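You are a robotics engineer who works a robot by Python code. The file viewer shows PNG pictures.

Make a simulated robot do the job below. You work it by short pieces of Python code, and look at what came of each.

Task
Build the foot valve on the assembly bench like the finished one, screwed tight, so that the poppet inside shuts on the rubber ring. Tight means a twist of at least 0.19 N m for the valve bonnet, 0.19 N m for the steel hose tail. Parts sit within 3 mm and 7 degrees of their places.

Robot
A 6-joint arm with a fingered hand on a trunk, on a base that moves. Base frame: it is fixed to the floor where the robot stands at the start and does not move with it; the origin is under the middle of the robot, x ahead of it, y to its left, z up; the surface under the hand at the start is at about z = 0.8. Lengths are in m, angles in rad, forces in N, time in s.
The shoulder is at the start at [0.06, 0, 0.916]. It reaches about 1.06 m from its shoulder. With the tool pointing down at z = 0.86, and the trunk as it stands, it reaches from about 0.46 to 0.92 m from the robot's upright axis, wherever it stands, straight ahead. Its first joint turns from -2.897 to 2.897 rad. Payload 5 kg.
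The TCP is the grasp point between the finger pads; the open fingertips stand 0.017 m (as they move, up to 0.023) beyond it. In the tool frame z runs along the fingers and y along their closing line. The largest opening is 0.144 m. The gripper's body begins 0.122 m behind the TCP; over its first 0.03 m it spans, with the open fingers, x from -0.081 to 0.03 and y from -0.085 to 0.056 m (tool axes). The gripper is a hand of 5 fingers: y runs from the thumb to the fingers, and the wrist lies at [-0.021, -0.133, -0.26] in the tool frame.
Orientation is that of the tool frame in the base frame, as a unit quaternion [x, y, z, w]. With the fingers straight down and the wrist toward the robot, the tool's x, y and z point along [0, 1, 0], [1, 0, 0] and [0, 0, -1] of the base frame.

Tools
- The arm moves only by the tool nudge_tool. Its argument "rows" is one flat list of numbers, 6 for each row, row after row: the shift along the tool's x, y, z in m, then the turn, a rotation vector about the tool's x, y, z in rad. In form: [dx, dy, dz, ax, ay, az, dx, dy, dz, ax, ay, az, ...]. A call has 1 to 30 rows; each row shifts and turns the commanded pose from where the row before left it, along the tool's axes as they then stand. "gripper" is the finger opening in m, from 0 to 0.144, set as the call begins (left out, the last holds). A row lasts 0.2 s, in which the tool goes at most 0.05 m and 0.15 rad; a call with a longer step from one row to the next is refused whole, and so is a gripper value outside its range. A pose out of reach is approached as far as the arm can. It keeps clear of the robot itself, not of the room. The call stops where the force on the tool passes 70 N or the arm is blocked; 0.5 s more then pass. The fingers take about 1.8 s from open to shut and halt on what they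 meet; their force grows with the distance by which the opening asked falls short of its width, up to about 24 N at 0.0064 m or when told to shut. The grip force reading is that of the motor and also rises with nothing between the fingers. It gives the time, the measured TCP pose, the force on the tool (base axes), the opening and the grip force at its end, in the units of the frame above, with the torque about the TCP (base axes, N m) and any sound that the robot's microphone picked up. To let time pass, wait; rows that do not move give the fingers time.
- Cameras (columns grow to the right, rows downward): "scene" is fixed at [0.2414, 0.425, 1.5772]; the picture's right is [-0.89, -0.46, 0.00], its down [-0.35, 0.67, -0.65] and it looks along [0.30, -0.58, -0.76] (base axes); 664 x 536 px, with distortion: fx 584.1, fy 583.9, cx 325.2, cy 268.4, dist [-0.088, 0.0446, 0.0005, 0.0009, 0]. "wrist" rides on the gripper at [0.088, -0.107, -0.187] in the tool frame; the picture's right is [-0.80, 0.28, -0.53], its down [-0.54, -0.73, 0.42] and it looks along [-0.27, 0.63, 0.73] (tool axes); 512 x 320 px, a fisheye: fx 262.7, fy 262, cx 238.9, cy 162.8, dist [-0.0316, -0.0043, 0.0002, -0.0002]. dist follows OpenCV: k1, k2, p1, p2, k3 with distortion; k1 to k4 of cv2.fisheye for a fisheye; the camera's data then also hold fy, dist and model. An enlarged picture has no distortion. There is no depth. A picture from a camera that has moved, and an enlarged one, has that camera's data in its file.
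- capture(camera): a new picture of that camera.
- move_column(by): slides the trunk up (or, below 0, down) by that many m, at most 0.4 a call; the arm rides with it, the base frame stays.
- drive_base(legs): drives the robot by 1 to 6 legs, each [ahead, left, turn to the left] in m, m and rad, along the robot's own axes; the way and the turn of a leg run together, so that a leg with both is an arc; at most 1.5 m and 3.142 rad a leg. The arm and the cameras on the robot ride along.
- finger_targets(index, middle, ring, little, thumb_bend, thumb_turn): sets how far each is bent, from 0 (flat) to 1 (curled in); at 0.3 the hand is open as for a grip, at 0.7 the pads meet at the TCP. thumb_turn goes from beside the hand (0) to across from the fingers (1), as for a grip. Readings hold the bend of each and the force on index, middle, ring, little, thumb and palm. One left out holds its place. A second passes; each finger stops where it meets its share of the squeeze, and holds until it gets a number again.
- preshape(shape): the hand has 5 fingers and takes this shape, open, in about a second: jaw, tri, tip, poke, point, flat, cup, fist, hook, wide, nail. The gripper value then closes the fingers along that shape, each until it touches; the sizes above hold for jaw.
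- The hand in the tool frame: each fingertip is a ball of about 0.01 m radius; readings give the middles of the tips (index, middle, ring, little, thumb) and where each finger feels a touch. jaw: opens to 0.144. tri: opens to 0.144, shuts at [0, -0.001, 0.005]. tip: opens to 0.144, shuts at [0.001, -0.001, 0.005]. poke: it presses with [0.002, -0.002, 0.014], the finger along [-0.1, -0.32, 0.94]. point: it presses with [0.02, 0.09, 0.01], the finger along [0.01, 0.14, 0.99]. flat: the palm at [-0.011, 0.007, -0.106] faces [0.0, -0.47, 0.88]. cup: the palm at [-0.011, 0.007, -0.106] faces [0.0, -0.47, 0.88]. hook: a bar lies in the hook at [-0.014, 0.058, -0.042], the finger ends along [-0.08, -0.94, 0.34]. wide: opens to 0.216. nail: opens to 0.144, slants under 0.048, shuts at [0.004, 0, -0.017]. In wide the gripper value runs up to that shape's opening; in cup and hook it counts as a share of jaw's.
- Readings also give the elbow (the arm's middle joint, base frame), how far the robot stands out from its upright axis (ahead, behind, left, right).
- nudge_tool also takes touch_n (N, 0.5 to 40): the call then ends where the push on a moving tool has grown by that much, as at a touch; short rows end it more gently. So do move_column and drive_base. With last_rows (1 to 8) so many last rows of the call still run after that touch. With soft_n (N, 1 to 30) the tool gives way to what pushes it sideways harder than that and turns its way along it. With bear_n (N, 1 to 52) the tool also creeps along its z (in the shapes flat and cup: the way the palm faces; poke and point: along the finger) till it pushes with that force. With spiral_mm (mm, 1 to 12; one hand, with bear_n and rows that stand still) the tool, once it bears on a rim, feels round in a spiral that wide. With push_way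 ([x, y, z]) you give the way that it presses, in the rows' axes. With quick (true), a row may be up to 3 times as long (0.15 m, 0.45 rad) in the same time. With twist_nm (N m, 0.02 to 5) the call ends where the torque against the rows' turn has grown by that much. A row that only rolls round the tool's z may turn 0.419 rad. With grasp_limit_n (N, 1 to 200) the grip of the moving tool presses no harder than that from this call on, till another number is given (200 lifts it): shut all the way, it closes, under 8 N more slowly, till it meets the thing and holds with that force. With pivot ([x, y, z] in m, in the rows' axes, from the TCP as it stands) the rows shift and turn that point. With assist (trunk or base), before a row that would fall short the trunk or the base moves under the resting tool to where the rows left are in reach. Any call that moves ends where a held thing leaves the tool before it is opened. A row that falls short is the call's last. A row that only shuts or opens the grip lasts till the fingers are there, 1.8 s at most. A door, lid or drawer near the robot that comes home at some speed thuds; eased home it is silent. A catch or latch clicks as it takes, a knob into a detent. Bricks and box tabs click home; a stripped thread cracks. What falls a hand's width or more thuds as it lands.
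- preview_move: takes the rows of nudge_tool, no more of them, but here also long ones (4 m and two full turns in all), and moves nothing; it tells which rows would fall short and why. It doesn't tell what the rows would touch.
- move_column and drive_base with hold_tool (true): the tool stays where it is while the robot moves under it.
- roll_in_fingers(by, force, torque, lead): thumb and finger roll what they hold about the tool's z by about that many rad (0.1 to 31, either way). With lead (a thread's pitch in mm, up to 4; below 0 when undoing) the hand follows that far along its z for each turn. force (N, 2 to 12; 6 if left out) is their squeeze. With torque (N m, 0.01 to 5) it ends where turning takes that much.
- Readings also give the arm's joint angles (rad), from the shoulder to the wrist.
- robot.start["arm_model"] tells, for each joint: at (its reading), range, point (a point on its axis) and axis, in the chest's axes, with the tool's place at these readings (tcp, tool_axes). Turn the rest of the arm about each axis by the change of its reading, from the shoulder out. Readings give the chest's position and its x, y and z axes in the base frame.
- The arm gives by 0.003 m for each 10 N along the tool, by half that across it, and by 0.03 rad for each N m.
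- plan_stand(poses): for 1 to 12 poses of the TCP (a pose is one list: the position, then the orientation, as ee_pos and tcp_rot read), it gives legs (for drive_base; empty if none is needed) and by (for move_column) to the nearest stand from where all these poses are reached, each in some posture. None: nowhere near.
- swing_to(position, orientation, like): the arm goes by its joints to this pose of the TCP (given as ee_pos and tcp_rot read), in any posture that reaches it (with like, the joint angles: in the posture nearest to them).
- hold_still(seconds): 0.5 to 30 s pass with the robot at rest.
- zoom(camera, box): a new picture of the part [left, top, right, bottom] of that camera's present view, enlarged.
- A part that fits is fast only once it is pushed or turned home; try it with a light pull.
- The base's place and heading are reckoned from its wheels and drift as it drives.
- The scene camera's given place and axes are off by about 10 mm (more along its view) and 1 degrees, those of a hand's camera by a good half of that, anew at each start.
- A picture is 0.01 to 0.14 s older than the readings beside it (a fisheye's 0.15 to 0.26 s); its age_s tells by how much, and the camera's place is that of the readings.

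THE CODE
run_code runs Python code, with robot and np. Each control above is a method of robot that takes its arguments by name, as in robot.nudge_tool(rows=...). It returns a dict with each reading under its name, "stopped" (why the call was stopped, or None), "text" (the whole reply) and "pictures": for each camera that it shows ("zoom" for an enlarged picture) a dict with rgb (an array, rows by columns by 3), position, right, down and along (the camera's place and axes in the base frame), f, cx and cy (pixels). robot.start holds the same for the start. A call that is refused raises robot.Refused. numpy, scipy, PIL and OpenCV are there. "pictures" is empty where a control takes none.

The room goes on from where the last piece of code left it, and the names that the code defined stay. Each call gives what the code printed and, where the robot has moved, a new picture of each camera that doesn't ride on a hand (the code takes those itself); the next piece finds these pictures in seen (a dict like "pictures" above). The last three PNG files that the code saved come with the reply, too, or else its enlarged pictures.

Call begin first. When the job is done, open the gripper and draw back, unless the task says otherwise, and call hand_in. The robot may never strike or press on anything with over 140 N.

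Request:
begin()

```text
The code runs in /workdir/runs/start0.
clock: 0.0
ee_pos: [0.5058, -0.1078, 1.1418]
tcp_rot: [0.707, 0.707, -0.001, 0.001]
contact_force: [0.1, 0.8, 0.2]
wrist_torque: [-0.01, -0.02, 0.02]
grip_width: 0.1433
gripper_force: 0.1
shape: jaw
bend: [0.3, 0.3, 0.3, 0.3, 0.3, 0.97]
finger forces: [0.1, 0.0, 0.1, 0.0, 0.1, 0.0]
fingertips: [[0.0089, 0.0817, 0.0046], [-0.0162, 0.0816, 0.0063], [-0.0391, 0.083, 0.0001], [-0.0609, 0.0794, -0.0258], [-0.0001, -0.083, 0.003]]
joint angles: [0.396, -0.257, 0.0, 1.59, -0.161, 1.435, -0.824]
elbow: [0.0111, 0.0209, 1.2676]
trunk travel left (down, up): [-0.325, 0.265]
robot x, y, heading: [-0.0003, -0.001, 0.0]
stands out: [0.613, 0.319, 0.319, 0.319]
chest position: [0.0007, 0.0003, 0.9151]
chest axes: [[1.0, 0.0, -0.0003], [0.0, 1.0, -0.0002], [0.0003, 0.0002, 1.0]]
at 0 s; pictures: scene
```

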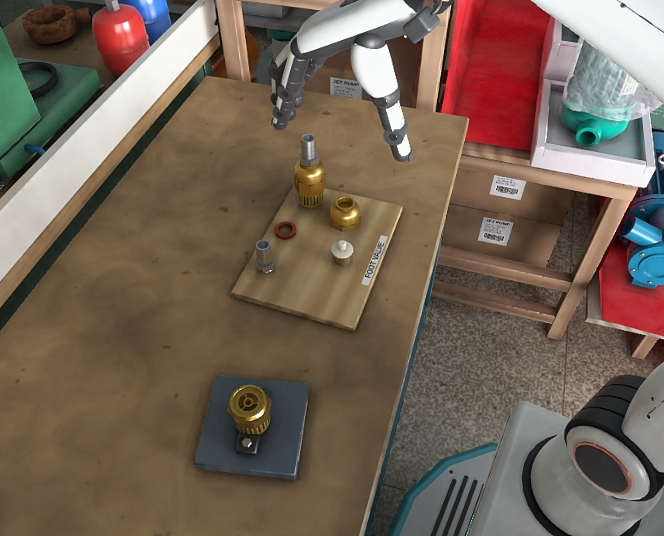

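```python
from PIL import Image
import cv2, json
print(robot.start.keys())
print(robot.start['arm_model'])
def save(p,name):
    Image.fromarray(p['rgb']).save(name)
r=robot.zoom(camera='scene',box=[230,120,410,300]); print(r['pictures']['zoom'].keys()); save(r['pictures']['zoom'],'a.png'); zA=r['pictures']['zoom']
print({k:v for k,v in zA.items() if k!='rgb'}, zA['rgb'].shape)
r=robot.zoom(camera='scene',box=[190,365,315,490]); save(r['pictures']['zoom'],'b.png'); zB=r['pictures']['zoom']
r=robot.capture(camera='wrist'); save(r['pictures']['wrist'],'c.png')
print({k:v for k,v in r['pictures']['wrist'].items() if k!='rgb'})
print({k:v for k,v in robot.start['pictures']['scene'].items() if k!='rgb'})
```

```text
dict_keys(['stopped', 'text', 'clock', 'ee_pos', 'tcp_rot', 'contact_force', 'wrist_torque', 'grip_width', 'gripper_force', 'shape', 'bend', 'finger forces', 'fingertips', 'joint angles', 'elbow', 'trunk travel left (down, up)', 'robot x, y, heading', 'stands out', 'chest position', 'chest axes', 'pictures', 'arm_model'])
{'at': [0.39636, -0.25709, 0.0, 1.59052, -0.16074, 1.43466, -0.82397], 'range': [[-2.86234, 2.86234], [-1.46608, 2.05949], [0.0, 0.0], [0.03491, 2.56563], [-2.86234, 2.86234], [-2.86234, 2.86234], [-3.00197, 3.00197]], 'point': [[0.0597, -0.0001, -0.1714], [0.0597, -0.0002, 0.0003], [0.0348, 0.0102, 0.1029], [0.0115, 0.0199, 0.3523], [0.1207, -0.0258, 0.4212], [0.3709, -0.1305, 0.4869], [0.413, -0.1305, 0.431]], 'axis': [[0.0003, 0.0002, -1.0], [0.386, 0.9225, 0.0003], [0.0, 0.0, 0.0], [0.386, 0.9225, 0.0003], [0.8966, -0.3752, 0.2353], [0.8085, 0.5883, -0.0168], [0.6021, 0.0001, -0.7985]], 'slides': [False, False, False, False, False, False, False], 'tcp': [0.5043, -0.1092, 0.2267], 'tool_axes': [[0.0, 1.0, 0.0001], [1.0, 0.0, 0.0003], [0.0003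, 0.0001, -1.0]]}
dict_keys(['position', 'right', 'down', 'along', 'f', 'cx', 'cy', 'age_s', 'rgb'])
{'position': array([0.2414, 0.425 , 1.5772]), 'right': array([-0.8867, -0.4623,  0.    ]), 'down': array([-0.3507,  0.6727, -0.6515]), 'along': array([ 0.3012, -0.5777, -0.7586]), 'f': 1725.9, 'cx': 347.7, 'cy': 442.4, 'age_s': 0.046} (536, 664, 3)
{'position': array([ 0.3969, -0.021 ,  1.3288]), 'right': array([ 0.2847, -0.797 ,  0.5327]), 'down': array([-0.7261, -0.5421, -0.423 ]), 'along': array([ 0.6259, -0.2663, -0.733 ]), 'f': 262.7, 'cx': 238.9, 'cy': 162.8, 'fy': 262.0, 'dist': array([-0.0316, -0.0043,  0.0002, -0.0002]), 'model': 'fisheye', 'age_s': 0.209}
{'position': array([0.2414, 0.425 , 1.5772]), 'right': array([-0.8867, -0.4623,  0.    ]), 'down': array([-0.3507,  0.6727, -0.6515]), 'along': array([ 0.3012, -0.5777, -0.7586]), 'f': 584.1, 'cx': 325.2, 'cy': 268.4, 'fy': 583.9, 'dist': array([-0.088 ,  0.0446,  0.0005,  0.0009,  0.    ]), 'model': 'radial', 'age_s': 0.046}
at 0 s; pictures: a.png, b.png, c.png
```

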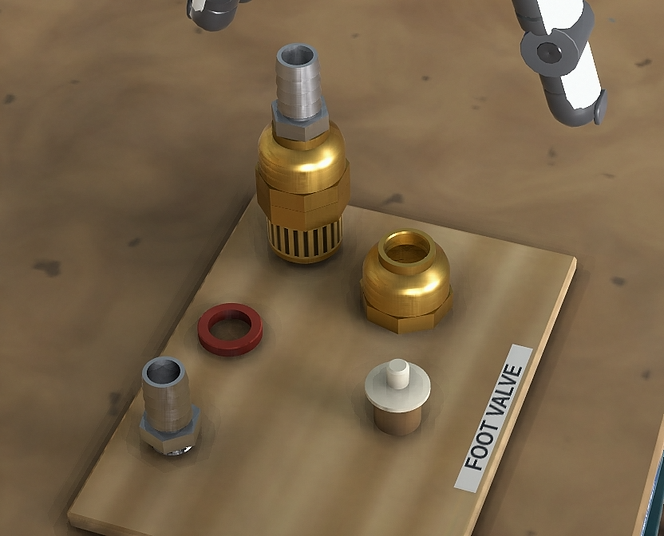

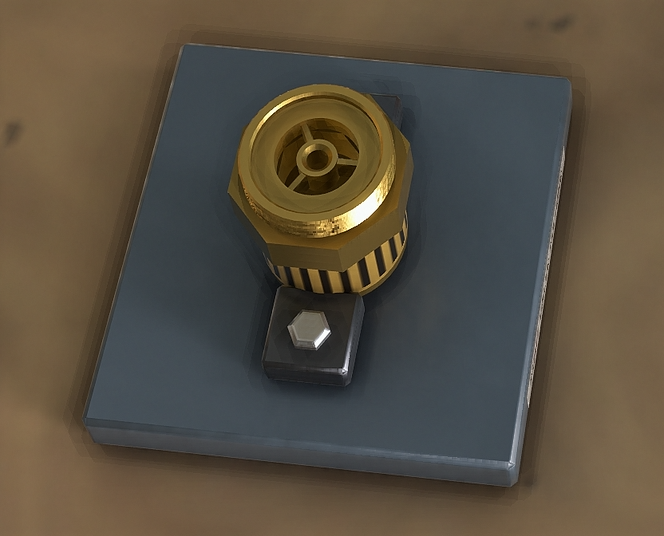

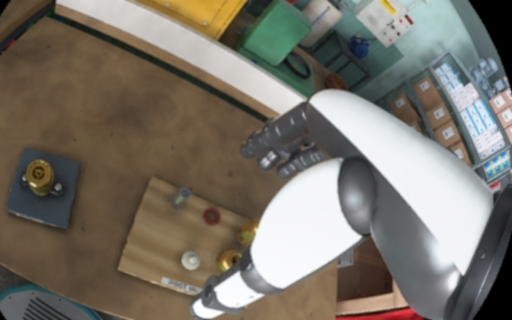

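```python
def Z(cam,box,name=None):
    r=robot.zoom(camera=cam,box=box); p=r['pictures']['zoom']
    if name: save(p,name)
    return p
z1=Z('scene',[270,125,380,235],'a.png')
z2=Z('scene',[245,205,365,295],'b.png')
z3=Z('scene',[200,370,300,460],'c.png')
for z in (z1,z2,z3): print({k:v for k,v in z.items() if k!='rgb'})
```

```text
{'position': array([0.2414, 0.425 , 1.5772]), 'right': array([-0.8867, -0.4623,  0.    ]), 'down': array([-0.3507,  0.6727, -0.6515]), 'along': array([ 0.3012, -0.5777, -0.7586]), 'f': 2822.4, 'cx': 333.1, 'cy': 697.7, 'age_s': 0.046}
{'position': array([0.2414, 0.425 , 1.5772]), 'right': array([-0.8867, -0.4623,  0.    ]), 'down': array([-0.3507,  0.6727, -0.6515]), 'along': array([ 0.3012, -0.5777, -0.7586]), 'f': 3223.4, 'cx': 443.8, 'cy': 370.1, 'age_s': 0.046}
{'position': array([0.2414, 0.425 , 1.5772]), 'right': array([-0.8867, -0.4623,  0.    ]), 'down': array([-0.3507,  0.6727, -0.6515]), 'along': array([ 0.3012, -0.5777, -0.7586]), 'f': 3396.3, 'cx': 774.4, 'cy': -592.7, 'age_s': 0.046}
at 0 s; pictures: a.png, b.png, c.png
```

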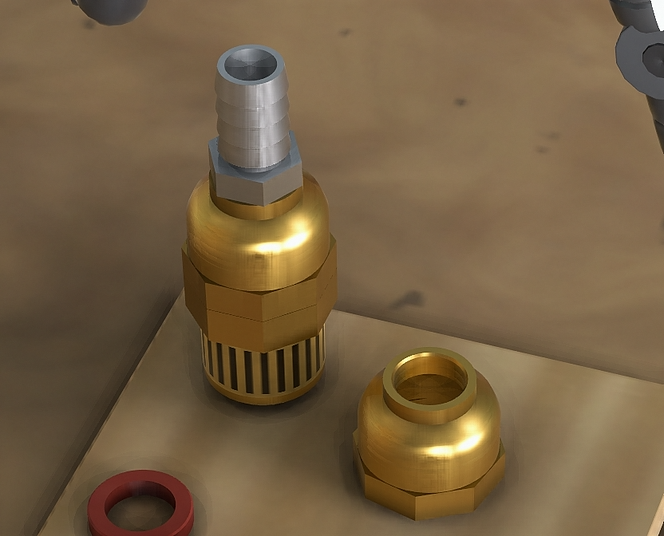

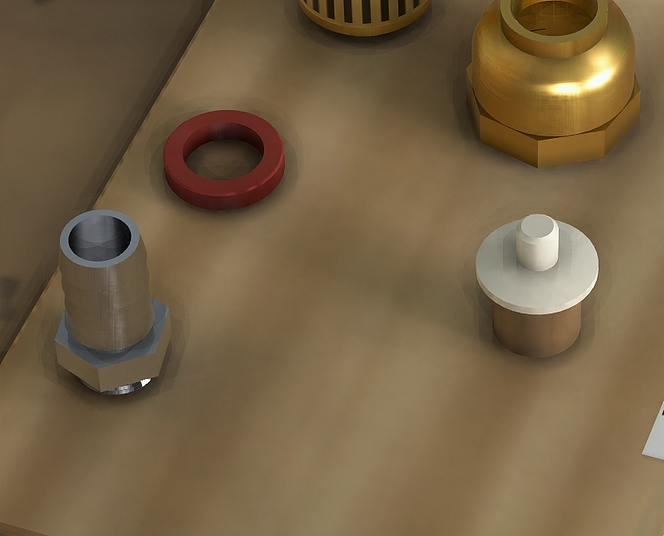

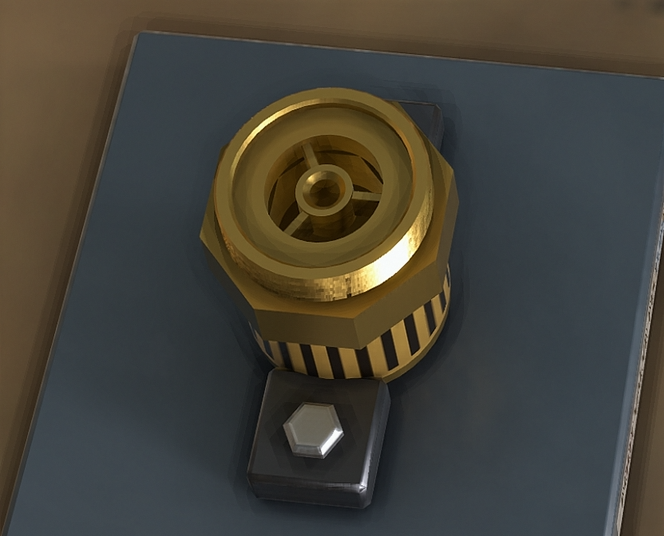

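```python
from scipy.spatial.transform import Rotation as Rot
np.set_printoptions(precision=4,suppress=True,linewidth=150)
def camR(p): return np.array([p['right'],p['down'],p['along']]).T
def ray(p,u,v):
    f=p['f']; fy=p.get('fy',f)
    if p.get('model')=='fisheye':
        K=np.array([[f,0,p['cx']],[0,fy,p['cy']],[0,0,1.]])
        x,y=cv2.fisheye.undistortPoints(np.array([[[u,v]]],float),K,np.array(p['dist'],float))[0,0]
    elif p.get('model')=='radial':
        K=np.array([[f,0,p['cx']],[0,fy,p['cy']],[0,0,1.]])
        x,y=cv2.undistortPoints(np.array([[[u,v]]],float),K,np.array(p['dist'],float))[0,0]
    else:
        x,y=(u-p['cx'])/f,(v-p['cy'])/fy
    d=camR(p)@np.array([x,y,1.]); return np.array(p['position']),d/np.linalg.norm(d)
def atz(p,u,v,z):
    o,d=ray(p,u,v); return o+d*(z-o[2])/d[2]
def proj(p,X):
    X=np.atleast_2d(X); c=(X-p['position'])@camR(p)
    f=p['f']; fy=p.get('fy',f); K=np.array([[f,0,p['cx']],[0,fy,p['cy']],[0,0,1.]])
    if p.get('model')=='fisheye':
        return cv2.fisheye.projectPoints(c[None].astype(float),np.zeros(3),np.zeros(3),K,np.array(p['dist'],float))[0].reshape(-1,2)
    if p.get('model')=='radial':
        return cv2.projectPoints(c.astype(float),np.zeros(3),np.zeros(3),K,np.array(p['dist'],float))[0].reshape(-1,2)
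    return np.c_[c[:,0]/c[:,2]*f+p['cx'],c[:,1]/c[:,2]*fy+p['cy']]
def tri(rays):
    A=np.zeros((3,3));b=np.zeros(3)
    for o,d in rays:
        M=np.eye(3)-np.outer(d,d);A+=M;b+=M@o
    X=np.linalg.solve(A,b)
    return X,[float(np.linalg.norm(np.cross(X-o,d))) for o,d in rays]
W0=r['pictures']['wrist']; S0=robot.start['pictures']['scene']
print('ring',tri([ray(z2,224,151),ray(W0,211.5,215)]))
print('poppet',tri([ray(z2,537,226),ray(W0,189,260)]))
print('tail',tri([ray(z2,100,238),ray(W0,184,191)]))
print('body',tri([ray(z3,324,187),ray(W0,38,175)]))
print('board corner',tri([ray(S0,232,293),ray(W0,152,177)]))
print('board corner',tri([ray(S0,355,327),ray(W0,119,269)]))
print('ring d',np.linalg.norm(atz(z2,164,152,0.82)-atz(z2,285,152,0.82)),np.linalg.norm(atz(z2,183,152,0.82)-atz(z2,265,152,0.82)))
print('poppet d',np.linalg.norm(atz(z2,476,262,0.84)-atz(z2,599,262,0.84)),np.linalg.norm(atz(z2,517,240,0.85)-atz(z2,559,240,0.85)))
print('tail d',np.linalg.norm(atz(z2,60,238,0.87)-atz(z2,139,238,0.87)))
print('bonnet d',np.linalg.norm(atz(z1,358,430,0.84)-atz(z1,501,430,0.84)),atz(z1,429,378,0.85))
print('body d',np.linalg.norm(atz(z3,217,185,0.86)-atz(z3,433,185,0.86)),np.linalg.norm(atz(z3,233,185,0.86)-atz(z3,413,185,0.86)))
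print('finished',atz(z1,264,370,0.812))
```

```text
ring (array([ 0.6395, -0.1811,  0.8471]), [0.0035943604794376883, 0.003594360479437651])
poppet (array([ 0.5173, -0.1602,  0.8898]), [0.0014355537786981643, 0.0014355537786980492])
tail (array([ 0.63  , -0.0971,  0.8916]), [0.0039056182364041415, 0.003905618236404235])
body (array([0.4999, 0.1488, 0.8842]), [0.00038496059245413675, 0.00038496059245388657])
board corner (array([ 0.6565, -0.0329,  0.821 ]), [0.0027284283404841866, 0.002728428340484162])
board corner (array([ 0.4477, -0.0631,  0.8222]), [0.004142608750186656, 0.004142608750186467])
ring d 0.039779487656202206 0.026957999899244467
poppet d 0.03818090810053158 0.012938622267493326
tail d 0.023680671496501184
bonnet d 0.05360208130355134 [ 0.5714 -0.2861  0.85  ]
body d 0.05024544225888189 0.04187120188240164
finished [ 0.6488 -0.2971  0.812 ]
at 0 s; pictures: none, as the robot has not moved
```

```python
R0=Rot.from_matrix(np.array([[0,1,0],[1,0,0],[0,0,-1.]]).T)
last=dict(robot.start)
def upd(r):
    global last
    last=r; return r
def pose(): return np.array(last['ee_pos']),Rot.from_quat(last['tcp_rot'])
def Ryaw(deg): return Rot.from_euler('z',deg,degrees=True)*R0
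def mkrows(p0,Ra,p1,Rb,step=0.03,rstep=0.12):
    dr=(Ra.inv()*Rb).as_rotvec()
    n=int(max(1,np.ceil(np.linalg.norm(p1-p0)/step),np.ceil(np.linalg.norm(dr)/rstep)))
    rows=[]
    for i in range(n):
        Ri=Ra*Rot.from_rotvec(dr*i/n)
        rows+=list(Ri.inv().apply((p1-p0)/n))+list(dr/n)
    return [float(x) for x in rows]
def show(r=None,full=False):
    r=r or last
    Rr=Rot.from_quat(r['tcp_rot']); e=(Rr*R0.inv()).as_rotvec(degrees=True)
    print('t%.1f'%r['clock'],'pos',np.array(r['ee_pos']),'rot',e.round(1),'F',r['contact_force'],'T',r['wrist_torque'],'w',r['grip_width'],'gf',r['gripper_force'],'ff',r.get('finger forces'),'STOP' if r['stopped'] else '',r['stopped'] or '')
    if full: print(r['text'])
def goto(p=None,R=None,step=0.03,rstep=0.12,quiet=False,**kw):
    p0,Ra=pose()
    p=p0 if p is None else np.array(p,float); R=Ra if R is None else R
    rows=mkrows(p0,Ra,p,R,step,rstep)
    for i in range(0,len(rows),180):
        r=upd(robot.nudge_tool(rows=rows[i:i+180],**kw))
        if r['stopped']: break
    if not quiet: show(r)
    return r
def rel(d,step=0.03,**kw):
    p0,Ra=pose(); return goto(p0+np.array(d),Ra,step=step,**kw)
r=upd(robot.preshape(shape='nail')); print(r['text'])
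r=upd(robot.nudge_tool(rows=[0]*6,gripper=0.048)); print(r['text']); print(r['pictures'].keys())
Z('scene',[250,20,450,180],'a.png')
save(robot.capture(camera='wrist')['pictures']['wrist'],'b.png')
p=Z('wrist',[120,150,320,310],'c.png'); print({k:v for k,v in p.items() if k!='rgb'},p['rgb'].shape)
```

```text
clock: 0.9
ee_pos: [0.5057, -0.1078, 1.1421]
tcp_rot: [0.708, 0.706, -0.001, 0.002]
contact_force: [0.8, -0.1, 0.2]
wrist_torque: [-0.04, -0.02, 0.01]
grip_width: 0.1399
gripper_force: 0.1
shape: nail
bend: [0.32, 0.9, 0.94, 0.92, 0.31, 0.97]
finger forces: [0.0, 0.0, 0.1, 0.0, 0.0, 0.1]
fingertips: [[0.0006, 0.0751, 0.0057], [-0.013, -0.0048, -0.06], [-0.0368, -0.0103, -0.0757], [-0.0515, -0.0134, -0.079], [-0.0001, -0.083, 0.003]]
joint angles: [0.396, -0.258, 0.0, 1.59, -0.162, 1.435, -0.822]
elbow: [0.0111, 0.0209, 1.2676]
trunk travel left (down, up): [-0.325, 0.265]
robot x, y, heading: [-0.0003, -0.001, 0.0]
stands out: [0.594, 0.319, 0.319, 0.319]
chest position: [0.0007, 0.0003, 0.9151]
chest axes: [[1.0, 0.0, -0.0003], [0.0, 1.0, -0.0002], [0.0003, 0.0002, 1.0]]
clock: 3.0
ee_pos: [0.506, -0.1076, 1.1417]
tcp_rot: [0.707, 0.707, -0.001, 0.001]
contact_force: [-0.1, 0.3, 0.1]
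mean force: [0.04, -0.14, 0.0]
wrist_torque: [0.02, 0.0, 0.02]
grip_width: 0.0455
gripper_force: 0.0
shape: nail
bend: [0.7, 0.94, 0.96, 0.97, 0.46, 1.0]
finger forces: [0.1, 0.1, 0.0, 0.1, 0.0, 0.0]
fingertips: [[0.0037, 0.0286, -0.0167], [-0.0134, -0.0046, -0.07], [-0.0349, -0.0105, -0.081], [-0.0519, -0.0107, -0.0906], [0.0015, -0.0334, -0.0145]]
joint angles: [0.396, -0.257, 0.0, 1.59, -0.162, 1.435, -0.824]
elbow: [0.0111, 0.0209, 1.2676]
joints allow a turn about the tool's z of: [1.92, -1.396]
trunk travel left (down, up): [-0.325, 0.265]
robot x, y, heading: [-0.0003, -0.001, 0.0]
stands out: [0.593, 0.319, 0.319, 0.319]
chest position: [0.0007, 0.0002, 0.9151]
chest axes: [[1.0, 0.0, -0.0003], [0.0, 1.0, -0.0002], [0.0003, 0.0002, 1.0]]
dict_keys([])
{'position': array([ 0.3971, -0.0208,  1.3287]), 'right': array([ 0.2849, -0.7968,  0.5328]), 'down': array([-0.7263, -0.5422, -0.4226]), 'along': array([ 0.6257, -0.2665, -0.7332]), 'f': 548.4, 'cx': 310.8, 'cy': 77.4, 'age_s': 0.206} (512, 512, 3)
at 3 s; pictures: scene, a.png, b.png, c.png
```

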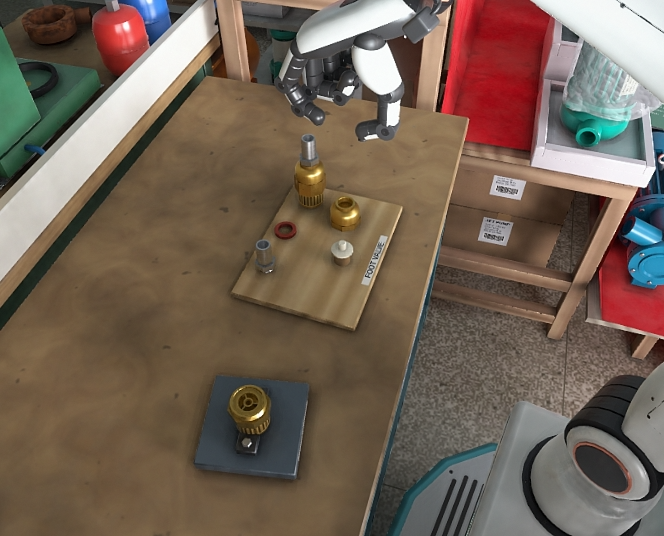

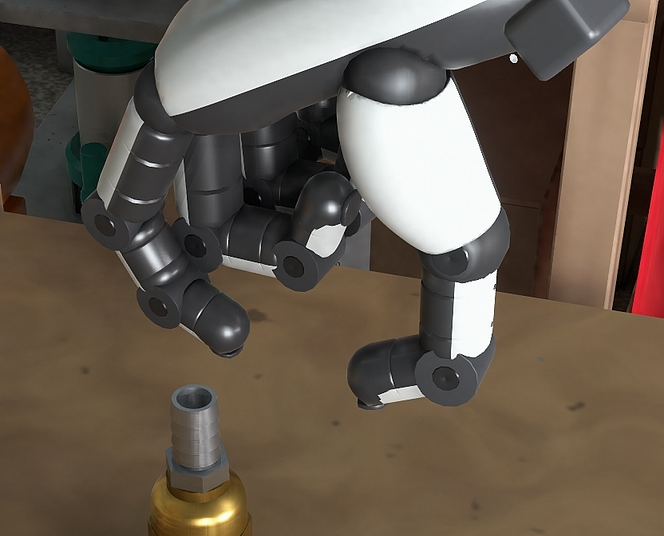

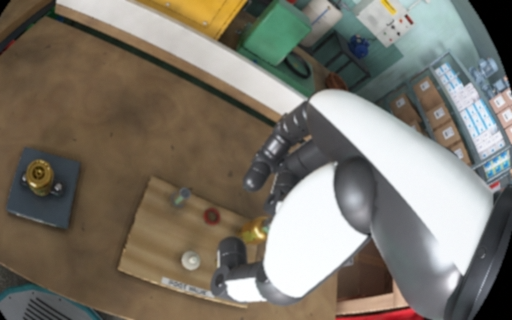

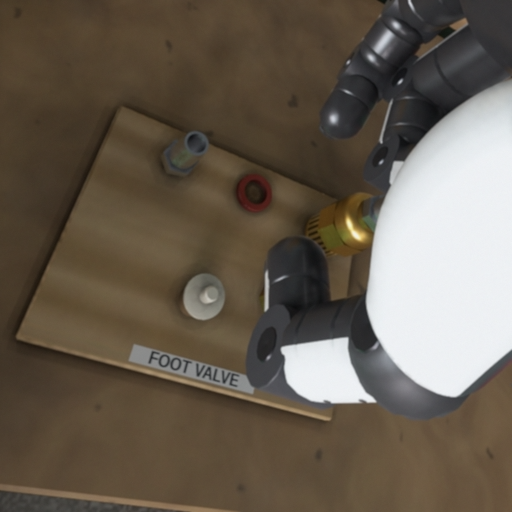

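```python
Z('scene',[285,70,405,170],'a.png')
for g in (0.036,0.012,0.0):
    r=upd(robot.nudge_tool(rows=[0]*6,gripper=g)); print(g,r['grip_width'],r['fingertips'][0],r['fingertips'][4],r['bend'])
Z('scene',[285,70,405,170],'b.png')
r=upd(robot.preshape(shape='tip'))
for g in (0.06,0.04,0.025,0.012):
    r=upd(robot.nudge_tool(rows=[0]*6,gripper=g)); print(g,r['grip_width'],r['fingertips'],r['bend'])
    if g==0.04: Z('scene',[265,50,425,190],'c.png')
```

```text
0.036 0.0338 [0.0028, 0.0243, -0.016] [0.0032, -0.0268, -0.019] [0.72, 0.94, 0.96, 0.97, 0.48, 1.0]
0.012 0.0096 [0.005, 0.015, -0.016] [0.0032, -0.0156, -0.0178] [0.74, 0.93, 0.95, 0.96, 0.52, 1.0]
0.0 0.0002 [0.0051, 0.0073, -0.0159] [0.0033, -0.0082, -0.018] [0.75, 0.94, 0.96, 0.97, 0.57, 1.0]
0.06 0.0606 [[-0.0004, 0.0398, 0.0049], [-0.0113, -0.0047, -0.0666], [-0.0348, -0.0096, -0.079], [-0.0527, -0.0124, -0.0885], [0.0003, -0.0412, 0.0035]] [0.53, 0.93, 0.95, 0.96, 0.53, 1.0]
0.04 0.038 [[0.0009, 0.0295, 0.0065], [-0.0113, -0.0047, -0.0666], [-0.0348, -0.0096, -0.079], [-0.0527, -0.0124, -0.0885], [-0.0006, -0.0314, 0.0037]] [0.58, 0.93, 0.95, 0.96, 0.59, 1.0]
0.025 0.021 [[0.0008, 0.0208, 0.0065], [-0.0129, -0.0061, -0.0673], [-0.0352, -0.0096, -0.078], [-0.0527, -0.0124, -0.0885], [-0.001, -0.0229, 0.0045]] [0.63, 0.93, 0.95, 0.96, 0.64, 1.0]
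0.012 0.0125 [[0.003, 0.007, 0.0022], [-0.0127, -0.0052, -0.07], [-0.0348, -0.0099, -0.0826], [-0.0524, -0.0108, -0.0909], [0.0009, -0.0092, 0.0012]] [0.71, 0.95, 0.97, 0.98, 0.66, 1.0]
at 14 s; pictures: scene, a.png, b.png, c.png
```

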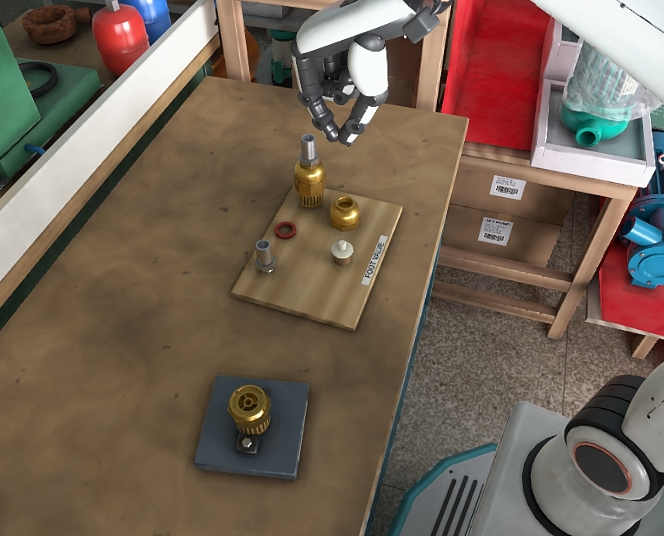

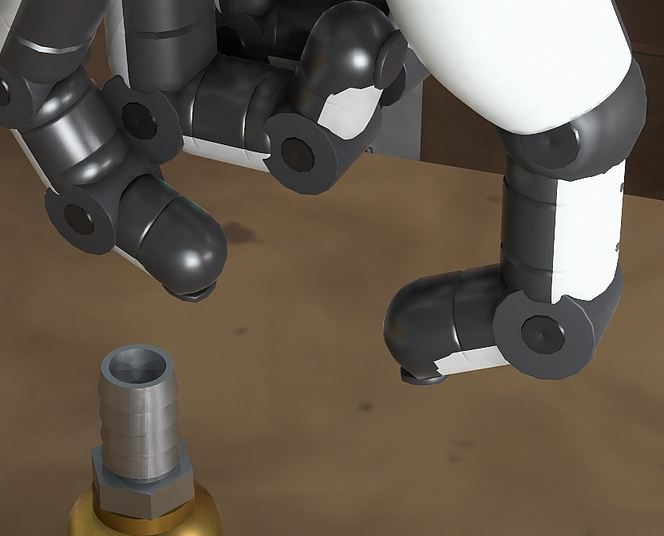

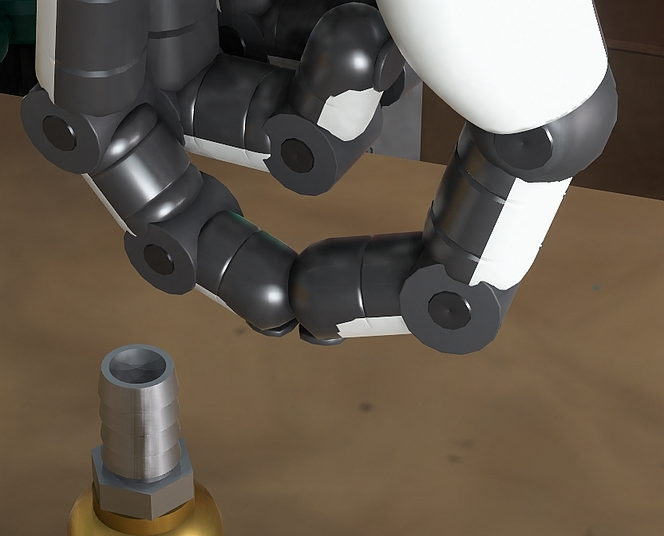

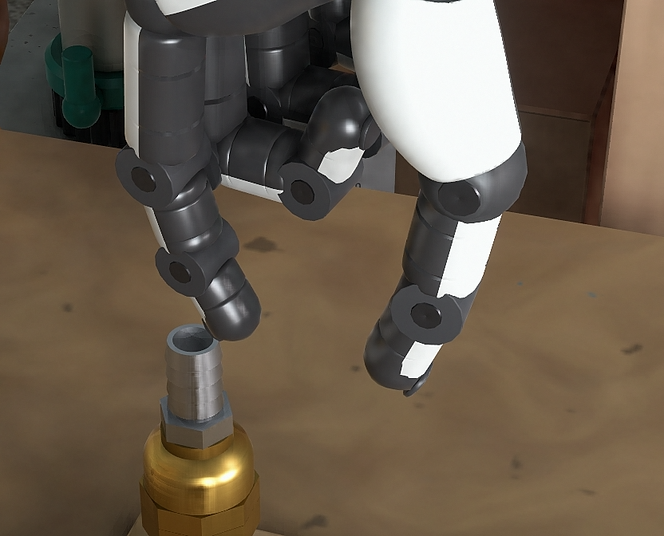

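```python
import time
r=upd(robot.nudge_tool(rows=[0]*6,gripper=0.06))
def wcam():
    p,R=pose()
    M=R.as_matrix()
    return dict(position=p+M@np.array([0.088,-0.107,-0.187]))
views=[]
def grab():
    r=robot.capture(camera='wrist'); w=r['pictures']['wrist']
    if 'ee_pos' in r: upd(r)
    tiles=[Z('wrist',b) for b in ([0,0,200,200],[0,120,200,320],[130,120,330,320],[130,0,330,200])]
    v=dict(p=np.array(last['ee_pos']),q=np.array(last['tcp_rot']),w=w,tiles=tiles,tips=np.array(last['fingertips']),scene=robot.capture(camera='scene')['pictures']['scene'])
    views.append(v); return v
t=time.time()
v=grab(); print(time.time()-t)
for pos,yaw in (([0.55,-0.25,1.08],0),([0.60,-0.15,1.04],-35),([0.55,-0.02,1.02],0)):
    rows=mkrows(*pose(),np.array(pos),Ryaw(yaw))
    print(robot.preview_move(rows=rows)['text'])
```

```text
10.48270559310913
every row is in reach
fingertips at the last pose, as now bent (base frame): [[0.588, -0.251, 1.075], [0.543, -0.263, 1.147], [0.538, -0.286, 1.159], [0.537, -0.303, 1.168], [0.507, -0.251, 1.076]]
every row is in reach
fingertips at the last pose, as now bent (base frame): [[0.632, -0.174, 1.035], [0.588, -0.158, 1.107], [0.571, -0.174, 1.119], [0.56, -0.188, 1.128], [0.565, -0.128, 1.036]]
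every row is in reach
fingertips at the last pose, as now bent (base frame): [[0.588, -0.021, 1.016], [0.543, -0.033, 1.088], [0.538, -0.056, 1.1], [0.537, -0.073, 1.109], [0.507, -0.021, 1.017]]
at 15 s; pictures: scene, 029_zoom.png, 030_zoom.png, 031_zoom.png
```

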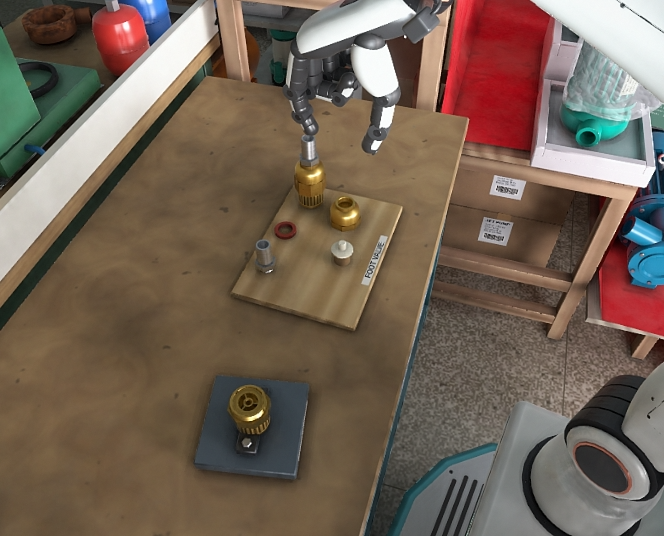

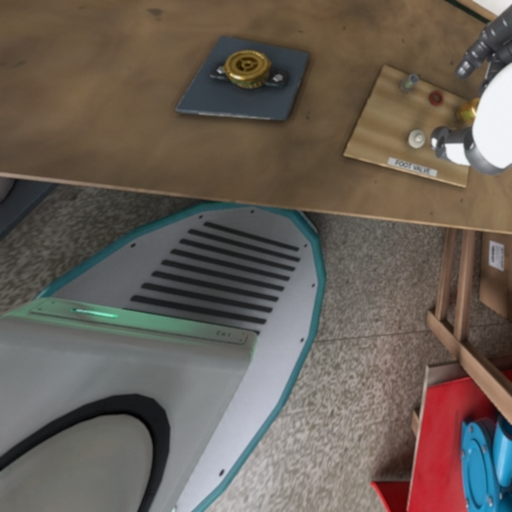

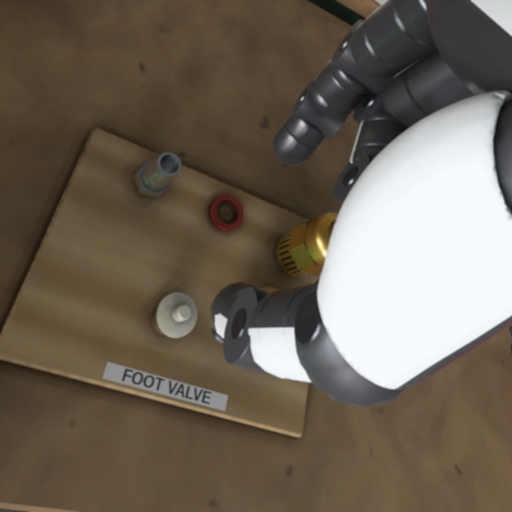

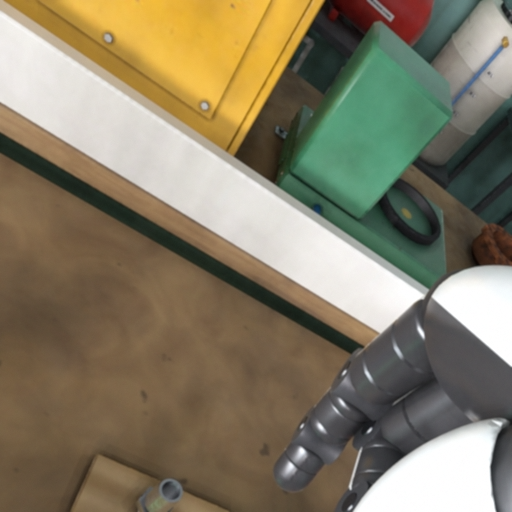

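```python
def grab():
    r=robot.capture(camera='wrist'); w=r['pictures']['wrist']
    if 'ee_pos' in r: upd(r)
    tiles=[Z('wrist',b) for b in ([40,30,190,180],[40,160,190,310],[150,170,300,320],[150,30,300,180])]
    v=dict(p=np.array(last['ee_pos']),q=np.array(last['tcp_rot']),w=w,tiles=tiles,tips=np.array(last['fingertips']),scene=robot.capture(camera='scene')['pictures']['scene'])
    views.append(v); return v
views=[]
grab()
for pos,yaw in (([0.55,-0.28,1.08],0),([0.60,-0.20,1.06],-40),([0.62,-0.15,1.04],40),([0.55,-0.02,1.02],0),([0.52,0.10,1.0],-35),([0.55,0.12,1.0],45),([0.50,0.12,0.98],0)):
    goto(pos,Ryaw(yaw)); upd(robot.hold_still(seconds=0.5)); grab()
    print(last['joint angles'],last['chest position'],last['robot x, y, heading'])
im=np.vstack([np.hstack([v['w']['rgb'] for v in views[i:i+2]]) for i in range(0,8,2)])
Image.fromarray(im).save('a.png')
```

```text
t17.1 pos [ 0.5464 -0.2799  1.0807] rot [-0.2  0.   0. ] F [0.4, 0.3, -0.3] T [0.03, -0.01, -0.02] w 0.0603 gf 0.1 ff [0.0, 0.0, 0.1, 0.0, 0.0, 0.0]  
[0.705, 0.054, 0.0, 1.435, 0.045, 1.382, -1.171] [0.001, -0.0002, 0.9151] [-0.0003, -0.001, 0.0]
t19.4 pos [ 0.6019 -0.1991  1.0624] rot [ -0.1  -0.1 -39.8] F [0.0, 0.5, 0.4] T [0.01, -0.03, -0.02] w 0.0603 gf 0.1 ff [0.0, 0.0, 0.0, 0.0, 0.1, 0.0]  
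[0.298, -0.009, 0.0, 1.548, -0.604, 1.185, 0.148] [0.0011, 0.0001, 0.9151] [-0.0003, -0.001, 0.0]
t22.8 pos [ 0.6211 -0.1502  1.0386] rot [ 0.5 -0.2 39.8] F [0.0, -0.7, -0.7] T [0.02, 0.0, -0.02] w 0.0603 gf 0.0 ff [0.1, 0.1, 0.0, 0.1, 0.0, 0.0]  
[0.496, 0.253, 0.0, 1.293, 0.124, 1.637, -1.733] [0.0014, -0.0, 0.9161] [-0.0003, -0.001, 0.0]
t25.0 pos [ 0.5492 -0.0225  1.0204] rot [-0.3  0.   0.1] F [0.5, 0.3, -0.6] T [-0.01, 0.0, 0.0] w 0.0603 gf 0.1 ff [0.0, 0.0, 0.1, 0.0, 0.0, 0.1]  
[0.122, -0.262, 0.0, 1.899, -0.178, 1.007, -0.429] [0.0009, 0.0005, 0.9161] [-0.0003, -0.001, 0.0]
t27.3 pos [0.522  0.1011 1.0014] rot [  0.2  -0.3 -35.2] F [-0.4, 0.1, -0.4] T [0.02, 0.04, 0.01] w 0.0603 gf 0.0 ff [0.0, 0.0, 0.1, 0.0, 0.0, 0.0]  
[-0.442, -0.22, 0.0, 1.906, -0.997, 1.381, 0.827] [-0.0, 0.0006, 0.9155] [-0.0003, -0.001, 0.0]
t30.8 pos [0.5527 0.1208 0.9992] rot [ 0.   0.2 45. ] F [-0.6, -0.5, -0.4] T [0.01, -0.04, -0.02] w 0.0603 gf 0.0 ff [0.1, 0.0, 0.0, 0.0, 0.0, 0.1]  
[-0.026, -0.108, 0.0, 1.799, 0.183, 1.192, -1.265] [0.0002, 0.0005, 0.9155] [-0.0003, -0.001, 0.0]
t33.7 pos [0.4982 0.1197 0.9803] rot [-0.1  0.2 -0.1] F [0.3, 1.1, 1.2] T [-0.02, -0.01, 0.03] w 0.0603 gf 0.0 ff [0.1, 0.0, 0.0, 0.0, 0.0, 0.1]  
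[-0.309, -0.367, 0.0, 2.077, -0.51, 0.967, 0.168] [-0.0002, 0.0005, 0.9155] [-0.0003, -0.001, 0.0]
at 34 s; pictures: scene, a.png
```

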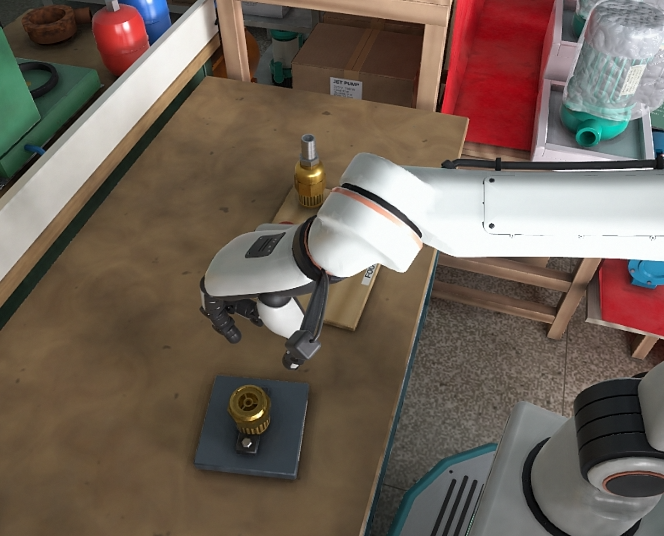

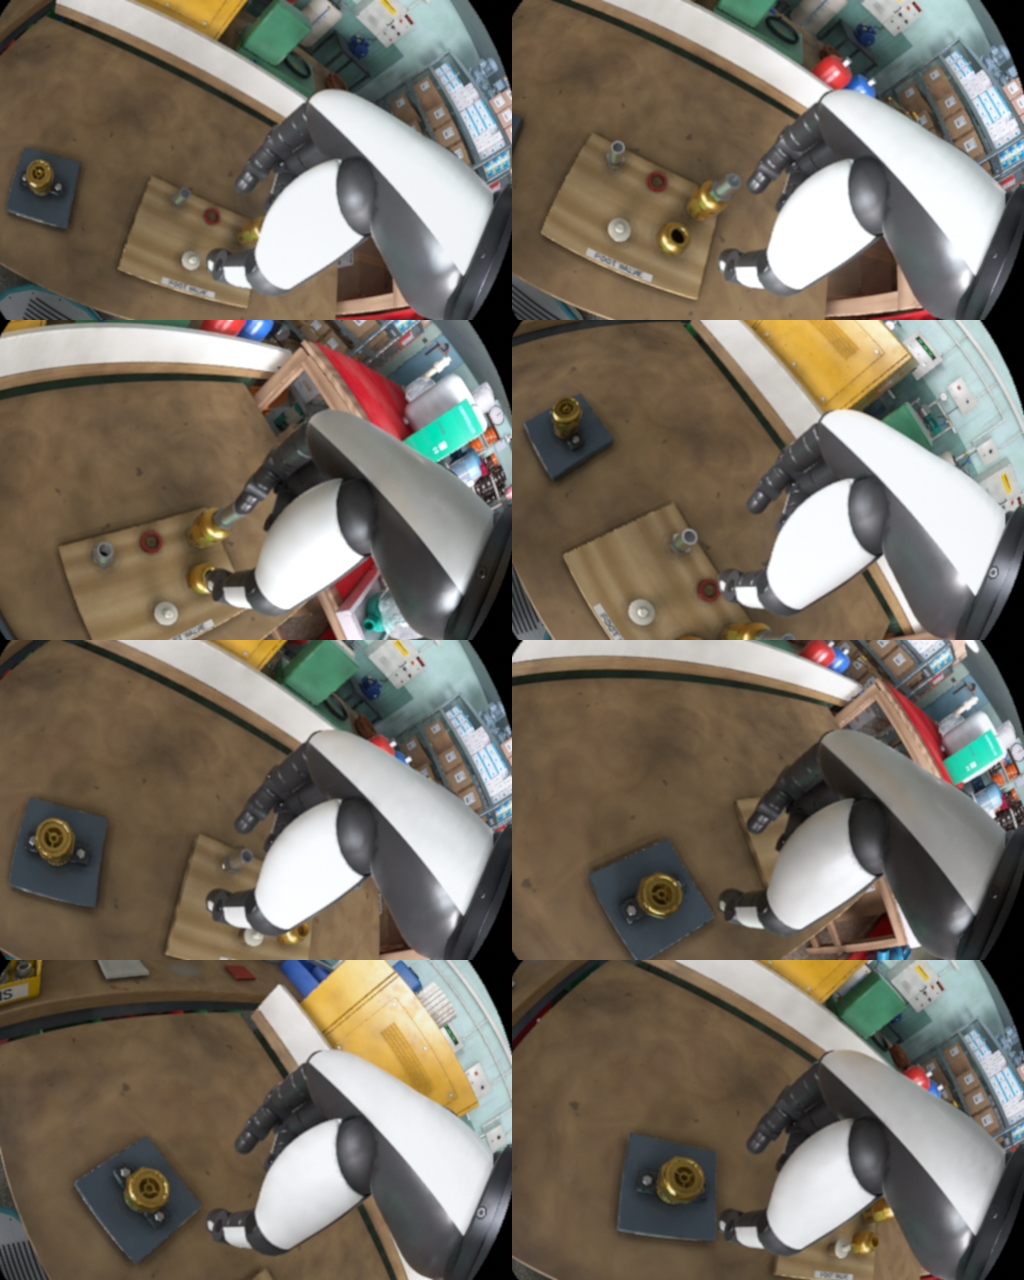

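```python
X0,X1,Y0,Y1,RES=0.36,0.90,-0.45,0.35,0.0005
gx,gy=np.meshgrid(np.arange(X0,X1,RES),np.arange(Y0,Y1,RES))
def ortho(tiles,z):
    P=np.c_[gx.ravel(),gy.ravel(),np.full(gx.size,z)]
    out=np.zeros(gx.shape+(3,),np.uint8); best=np.zeros(gx.shape)
    for t in tiles:
        c=(P-t['position'])@camR(t)
        u=(c[:,0]/c[:,2]*t['f']+t['cx']).reshape(gx.shape).astype(np.float32); v=(c[:,1]/c[:,2]*t['f']+t['cy']).reshape(gx.shape).astype(np.float32)
        h,w=t['rgb'].shape[:2]
        ok=(c[:,2].reshape(gx.shape)>0)&(u>1)&(u<w-2)&(v>1)&(v<h-2)&(t['f']>best)
        im=cv2.remap(t['rgb'],u,v,cv2.INTER_LINEAR)
        out[ok]=im[ok]; best[ok]=t['f']
    return out,best>0
goto([0.50,-0.05,1.10],R0); goto([0.45,-0.35,1.15],Ryaw(-20))
stiles=[Z('scene',[x,y,x+166,y+134]) for x in (60,200,330) for y in (110,235,360)]
orth=[ortho(v['tiles'],0.81) for v in views]+[ortho(stiles,0.81)]
im=np.vstack([np.hstack([cv2.resize(o[0],None,fx=0.3,fy=0.3,interpolation=cv2.INTER_AREA) for o in orth[i:i+3]]) for i in (0,3,6)])
Image.fromarray(im).save('a.png')
```

```text
t36.1 pos [ 0.4981 -0.0524  1.0955] rot [ 0.6 -0.1  0.2] F [-0.4, 1.2, 1.1] T [-0.01, -0.01, 0.0] w 0.0603 gf 0.0 ff [0.0, 0.1, 0.0, 0.0, 0.0, 0.0]  
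t39.4 pos [ 0.452  -0.3479  1.1544] rot [ -0.5   0.  -20. ] F [-0.3, 0.0, -0.1] T [0.0, -0.02, 0.02] w 0.0603 gf 0.0 ff [0.0, 0.1, 0.1, 0.0, 0.1, 0.1]
at 39 s; pictures: scene, a.png
```

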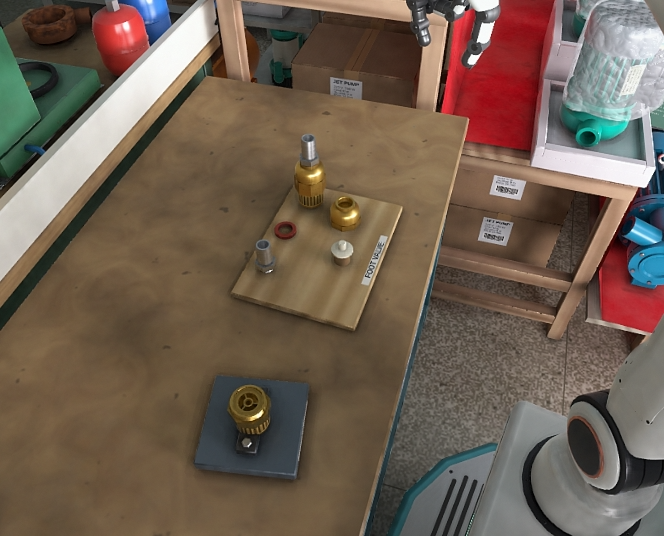

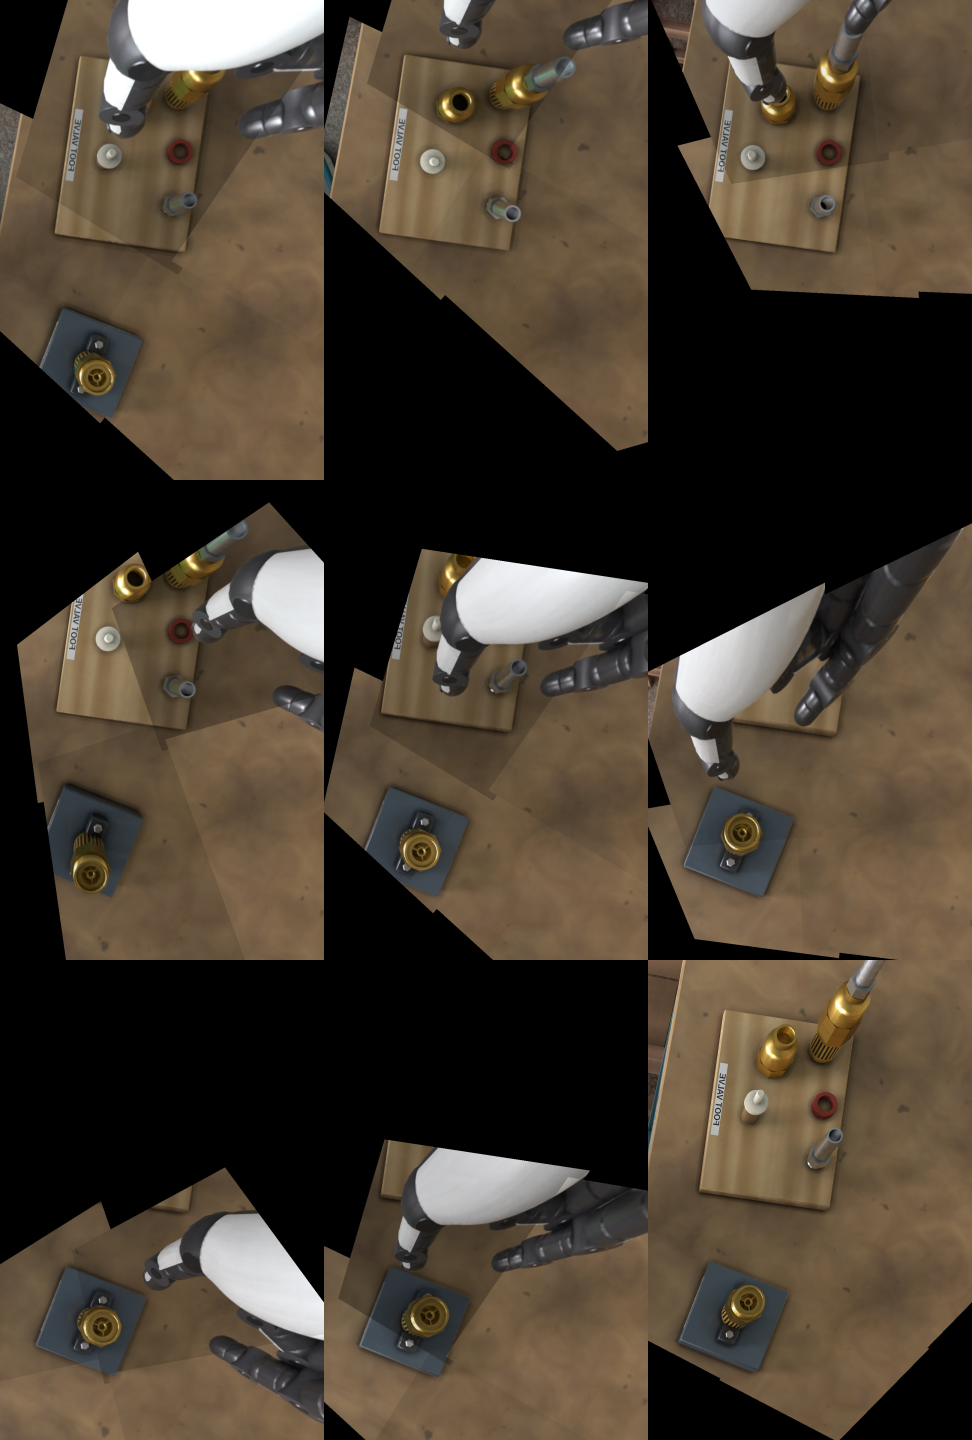

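```python
from scipy.optimize import least_squares
from scipy import ndimage as ndi
def bp(o):
    g=np.log(o[0].astype(np.float32).mean(2)+5)
    return cv2.GaussianBlur(g,(0,0),2.0)-cv2.GaussianBlur(g,(0,0),9)
# per-tile orthos to avoid seams
groups=[v['tiles'] for v in views]+[stiles]
TO=[[ (lambda o:(bp(o),ndi.binary_erosion(o[1],iterations=20)))(ortho([t],0.81)) for t in g] for g in groups]
ref=bp(orth[-1]); rgb=orth[-1][0].astype(float)
cor=cv2.cornerMinEigenVal(ref,15)
wood=(rgb[...,0]>rgb[...,2]*1.25)&(rgb[...,0]<rgb[...,2]*2.3)&(rgb[...,0]<rgb[...,1]*1.4)
woodok=ndi.binary_erosion(ndi.binary_opening(wood,iterations=1),iterations=28)
mx=(cor==ndi.maximum_filter(cor,31))&woodok
ys,xs=np.nonzero(mx); o=np.argsort(-cor[ys,xs])[:70]; feats=list(zip(xs[o],ys[o]))
# label features
for uv in ([383,243],[378,254],[372,268],[368,278]):
    P=atz(S0,*uv,0.81); feats.append((int((P[0]-X0)/RES),int((P[1]-Y0)/RES)))
H=22;S=36
obs=[]
def sub(a,b,c): return 0.5*(a-c)/(a-2*b+c)
for fi,(x,y) in enumerate(feats):
    if x<H+S or y<H+S or x>gx.shape[1]-H-S-1 or y>gx.shape[0]-H-S-1: continue
    cand=[k for k,(b,m) in enumerate(TO[-1]) if m[y-H:y+H+1,x-H:x+H+1].all()]
    if not cand: continue
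    T=TO[-1][cand[0]][0][y-H:y+H+1,x-H:x+H+1]; oo=[(fi,8,cand[0],float(x),float(y))]
    for vi in range(8):
        bestm=None
        for k,(b,m) in enumerate(TO[vi]):
            if not m[y,x]: continue
            res=cv2.matchTemplate(b[y-H-S:y+H+S+1,x-H-S:x+H+S+1],T,cv2.TM_CCOEFF_NORMED)
            _,mv,_,(i,j)=cv2.minMaxLoc(res)
            if mv>0.8 and 0<i<2*S and 0<j<2*S and m[y+j-S-10:y+j-S+11,x+i-S-10:x+i-S+11].all():
                if bestm is None or mv>bestm[0]: bestm=(mv,k,x+i-S+sub(*res[j,i-1:i+2]),y+j-S+sub(*res[j-1:j+2,i]))
        if bestm: oo.append((fi,vi)+bestm[1:])
    if len(oo)>=3: obs+=oo
print(len(obs),len(set(o[0] for o in obs)),np.bincount([o[1] for o in obs]))
```

```text
281 54 [43 44 30 37 26 30  5 12 54]
at 39 s; pictures: none, as the robot has not moved
```

```python
fids=sorted(set(o[0] for o in obs)); fidx={f:i for i,f in enumerate(fids)}
O=[]
for fi,vi,k,x,y in obs:
    t=groups[vi][k]; P=np.array([X0+x*RES,Y0+y*RES,0.81]); d=camR(t).T@(P-t['position']); O.append((fidx[fi],vi,d/np.linalg.norm(d)))
Oi=np.array([o[0] for o in O]);Ov=np.array([o[1] for o in O]);Od=np.array([o[2] for o in O])
P0=np.array([[X0+feats[f][0]*RES,Y0+feats[f][1]*RES,0.81] for f in fids])
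Cp=np.array([g[0]['position'] for g in groups]);CR=np.array([camR(g[0]) for g in groups])
def cams(x):
    ps=[];Rs=[]
    for i in range(9):
        e=x[:6] if i<8 else x[6:12]
        p=Cp[i]+CR[i]@e[:3]; R=CR[i]@Rot.from_rotvec(e[3:]).as_matrix()
        if i<8:
            n=x[12+6*i:18+6*i]; p=p+n[:3]; R=Rot.from_rotvec(n[3:]).as_matrix()@R
        ps.append(p);Rs.append(R)
    return np.array(ps),np.array(Rs)
def resid(x):
    ps,Rs=cams(x); P=x[60:].reshape(-1,3)
    d=np.einsum('nji,nj->ni',Rs[Ov],P[Oi]-ps[Ov]); d/=np.linalg.norm(d,axis=1)[:,None]
    return np.r_[((d-Od)/0.0007).ravel(),x[:3]/0.005,x[3:6]/0.01,x[6:9]/0.012,x[9:12]/0.018,(x[12:60].reshape(8,6)/np.array([4e-4]*3+[1e-3]*3)).ravel()]
sol=least_squares(resid,np.r_[np.zeros(60),P0.ravel()],loss='soft_l1',x_scale=0.001,max_nfev=60)
x=sol.x; print('wrist',x[:6],'scene',x[6:12]); print(x[12:60].reshape(8,6)*1000)
rr=np.linalg.norm(resid(x)[:len(O)*3].reshape(-1,3),axis=1); print(np.percentile(rr,[50,75,90,99]))
P=x[60:].reshape(-1,3); print(np.sort(P[:,2]))
cov=np.linalg.inv(sol.jac.T@sol.jac); print(np.sqrt(np.diag(cov))[:12], np.sqrt(np.diag(cov))[60:66])
```

```text
wrist [ 0.0019 -0.0005  0.0011 -0.0002  0.0035  0.0101] scene [-0.0008  0.0005 -0.002  -0.0005 -0.0112  0.0123]
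[[ 1.1969  0.0269 -0.0191 -0.9694 -0.9831  0.6674]
 [ 0.0701 -0.0751 -0.3463  1.4831 -0.0751 -0.092 ]
 [-0.3485 -0.1634  0.4967 -0.8089  0.5391  0.5634]
 [ 0.0584 -0.0252  0.2886 -0.2216 -0.3691 -0.6606]
 [-0.1495  0.4492 -0.1697  2.1977  0.7281  0.244 ]
 [-0.0778  0.1493 -0.2023  0.253   0.2456 -0.4513]
 [-0.3011 -0.1965  0.2411 -0.1992  0.1971 -0.4769]
 [ 0.2524 -0.0412 -0.1443  0.0902 -0.2956  0.1315]]
[ 0.3848  0.7662  1.4781 24.2575]
[0.7979 0.7986 0.7989 0.7989 0.799  0.7991 0.7991 0.7992 0.7992 0.7992 0.7992 0.7992 0.7992 0.7993 0.7993 0.7993 0.7993 0.7993 0.7994 0.7994 0.7994
 0.7994 0.7994 0.7994 0.7994 0.7994 0.7995 0.7995 0.7995 0.7995 0.7995 0.7996 0.7996 0.7996 0.7997 0.7998 0.8003 0.801  0.8057 0.8058 0.806  0.8084
 0.8098 0.8101 0.811  0.8111 0.8111 0.8112 0.8112 0.8115 0.8118 0.8123 0.8178 0.8357]
[0.0026 0.0022 0.0035 0.0019 0.0014 0.0014 0.0024 0.0037 0.0038 0.0021 0.0025 0.0017] [0.0008 0.0012 0.0052 0.0006 0.0006 0.0049]
at 39 s; pictures: none, as the robot has not moved
```

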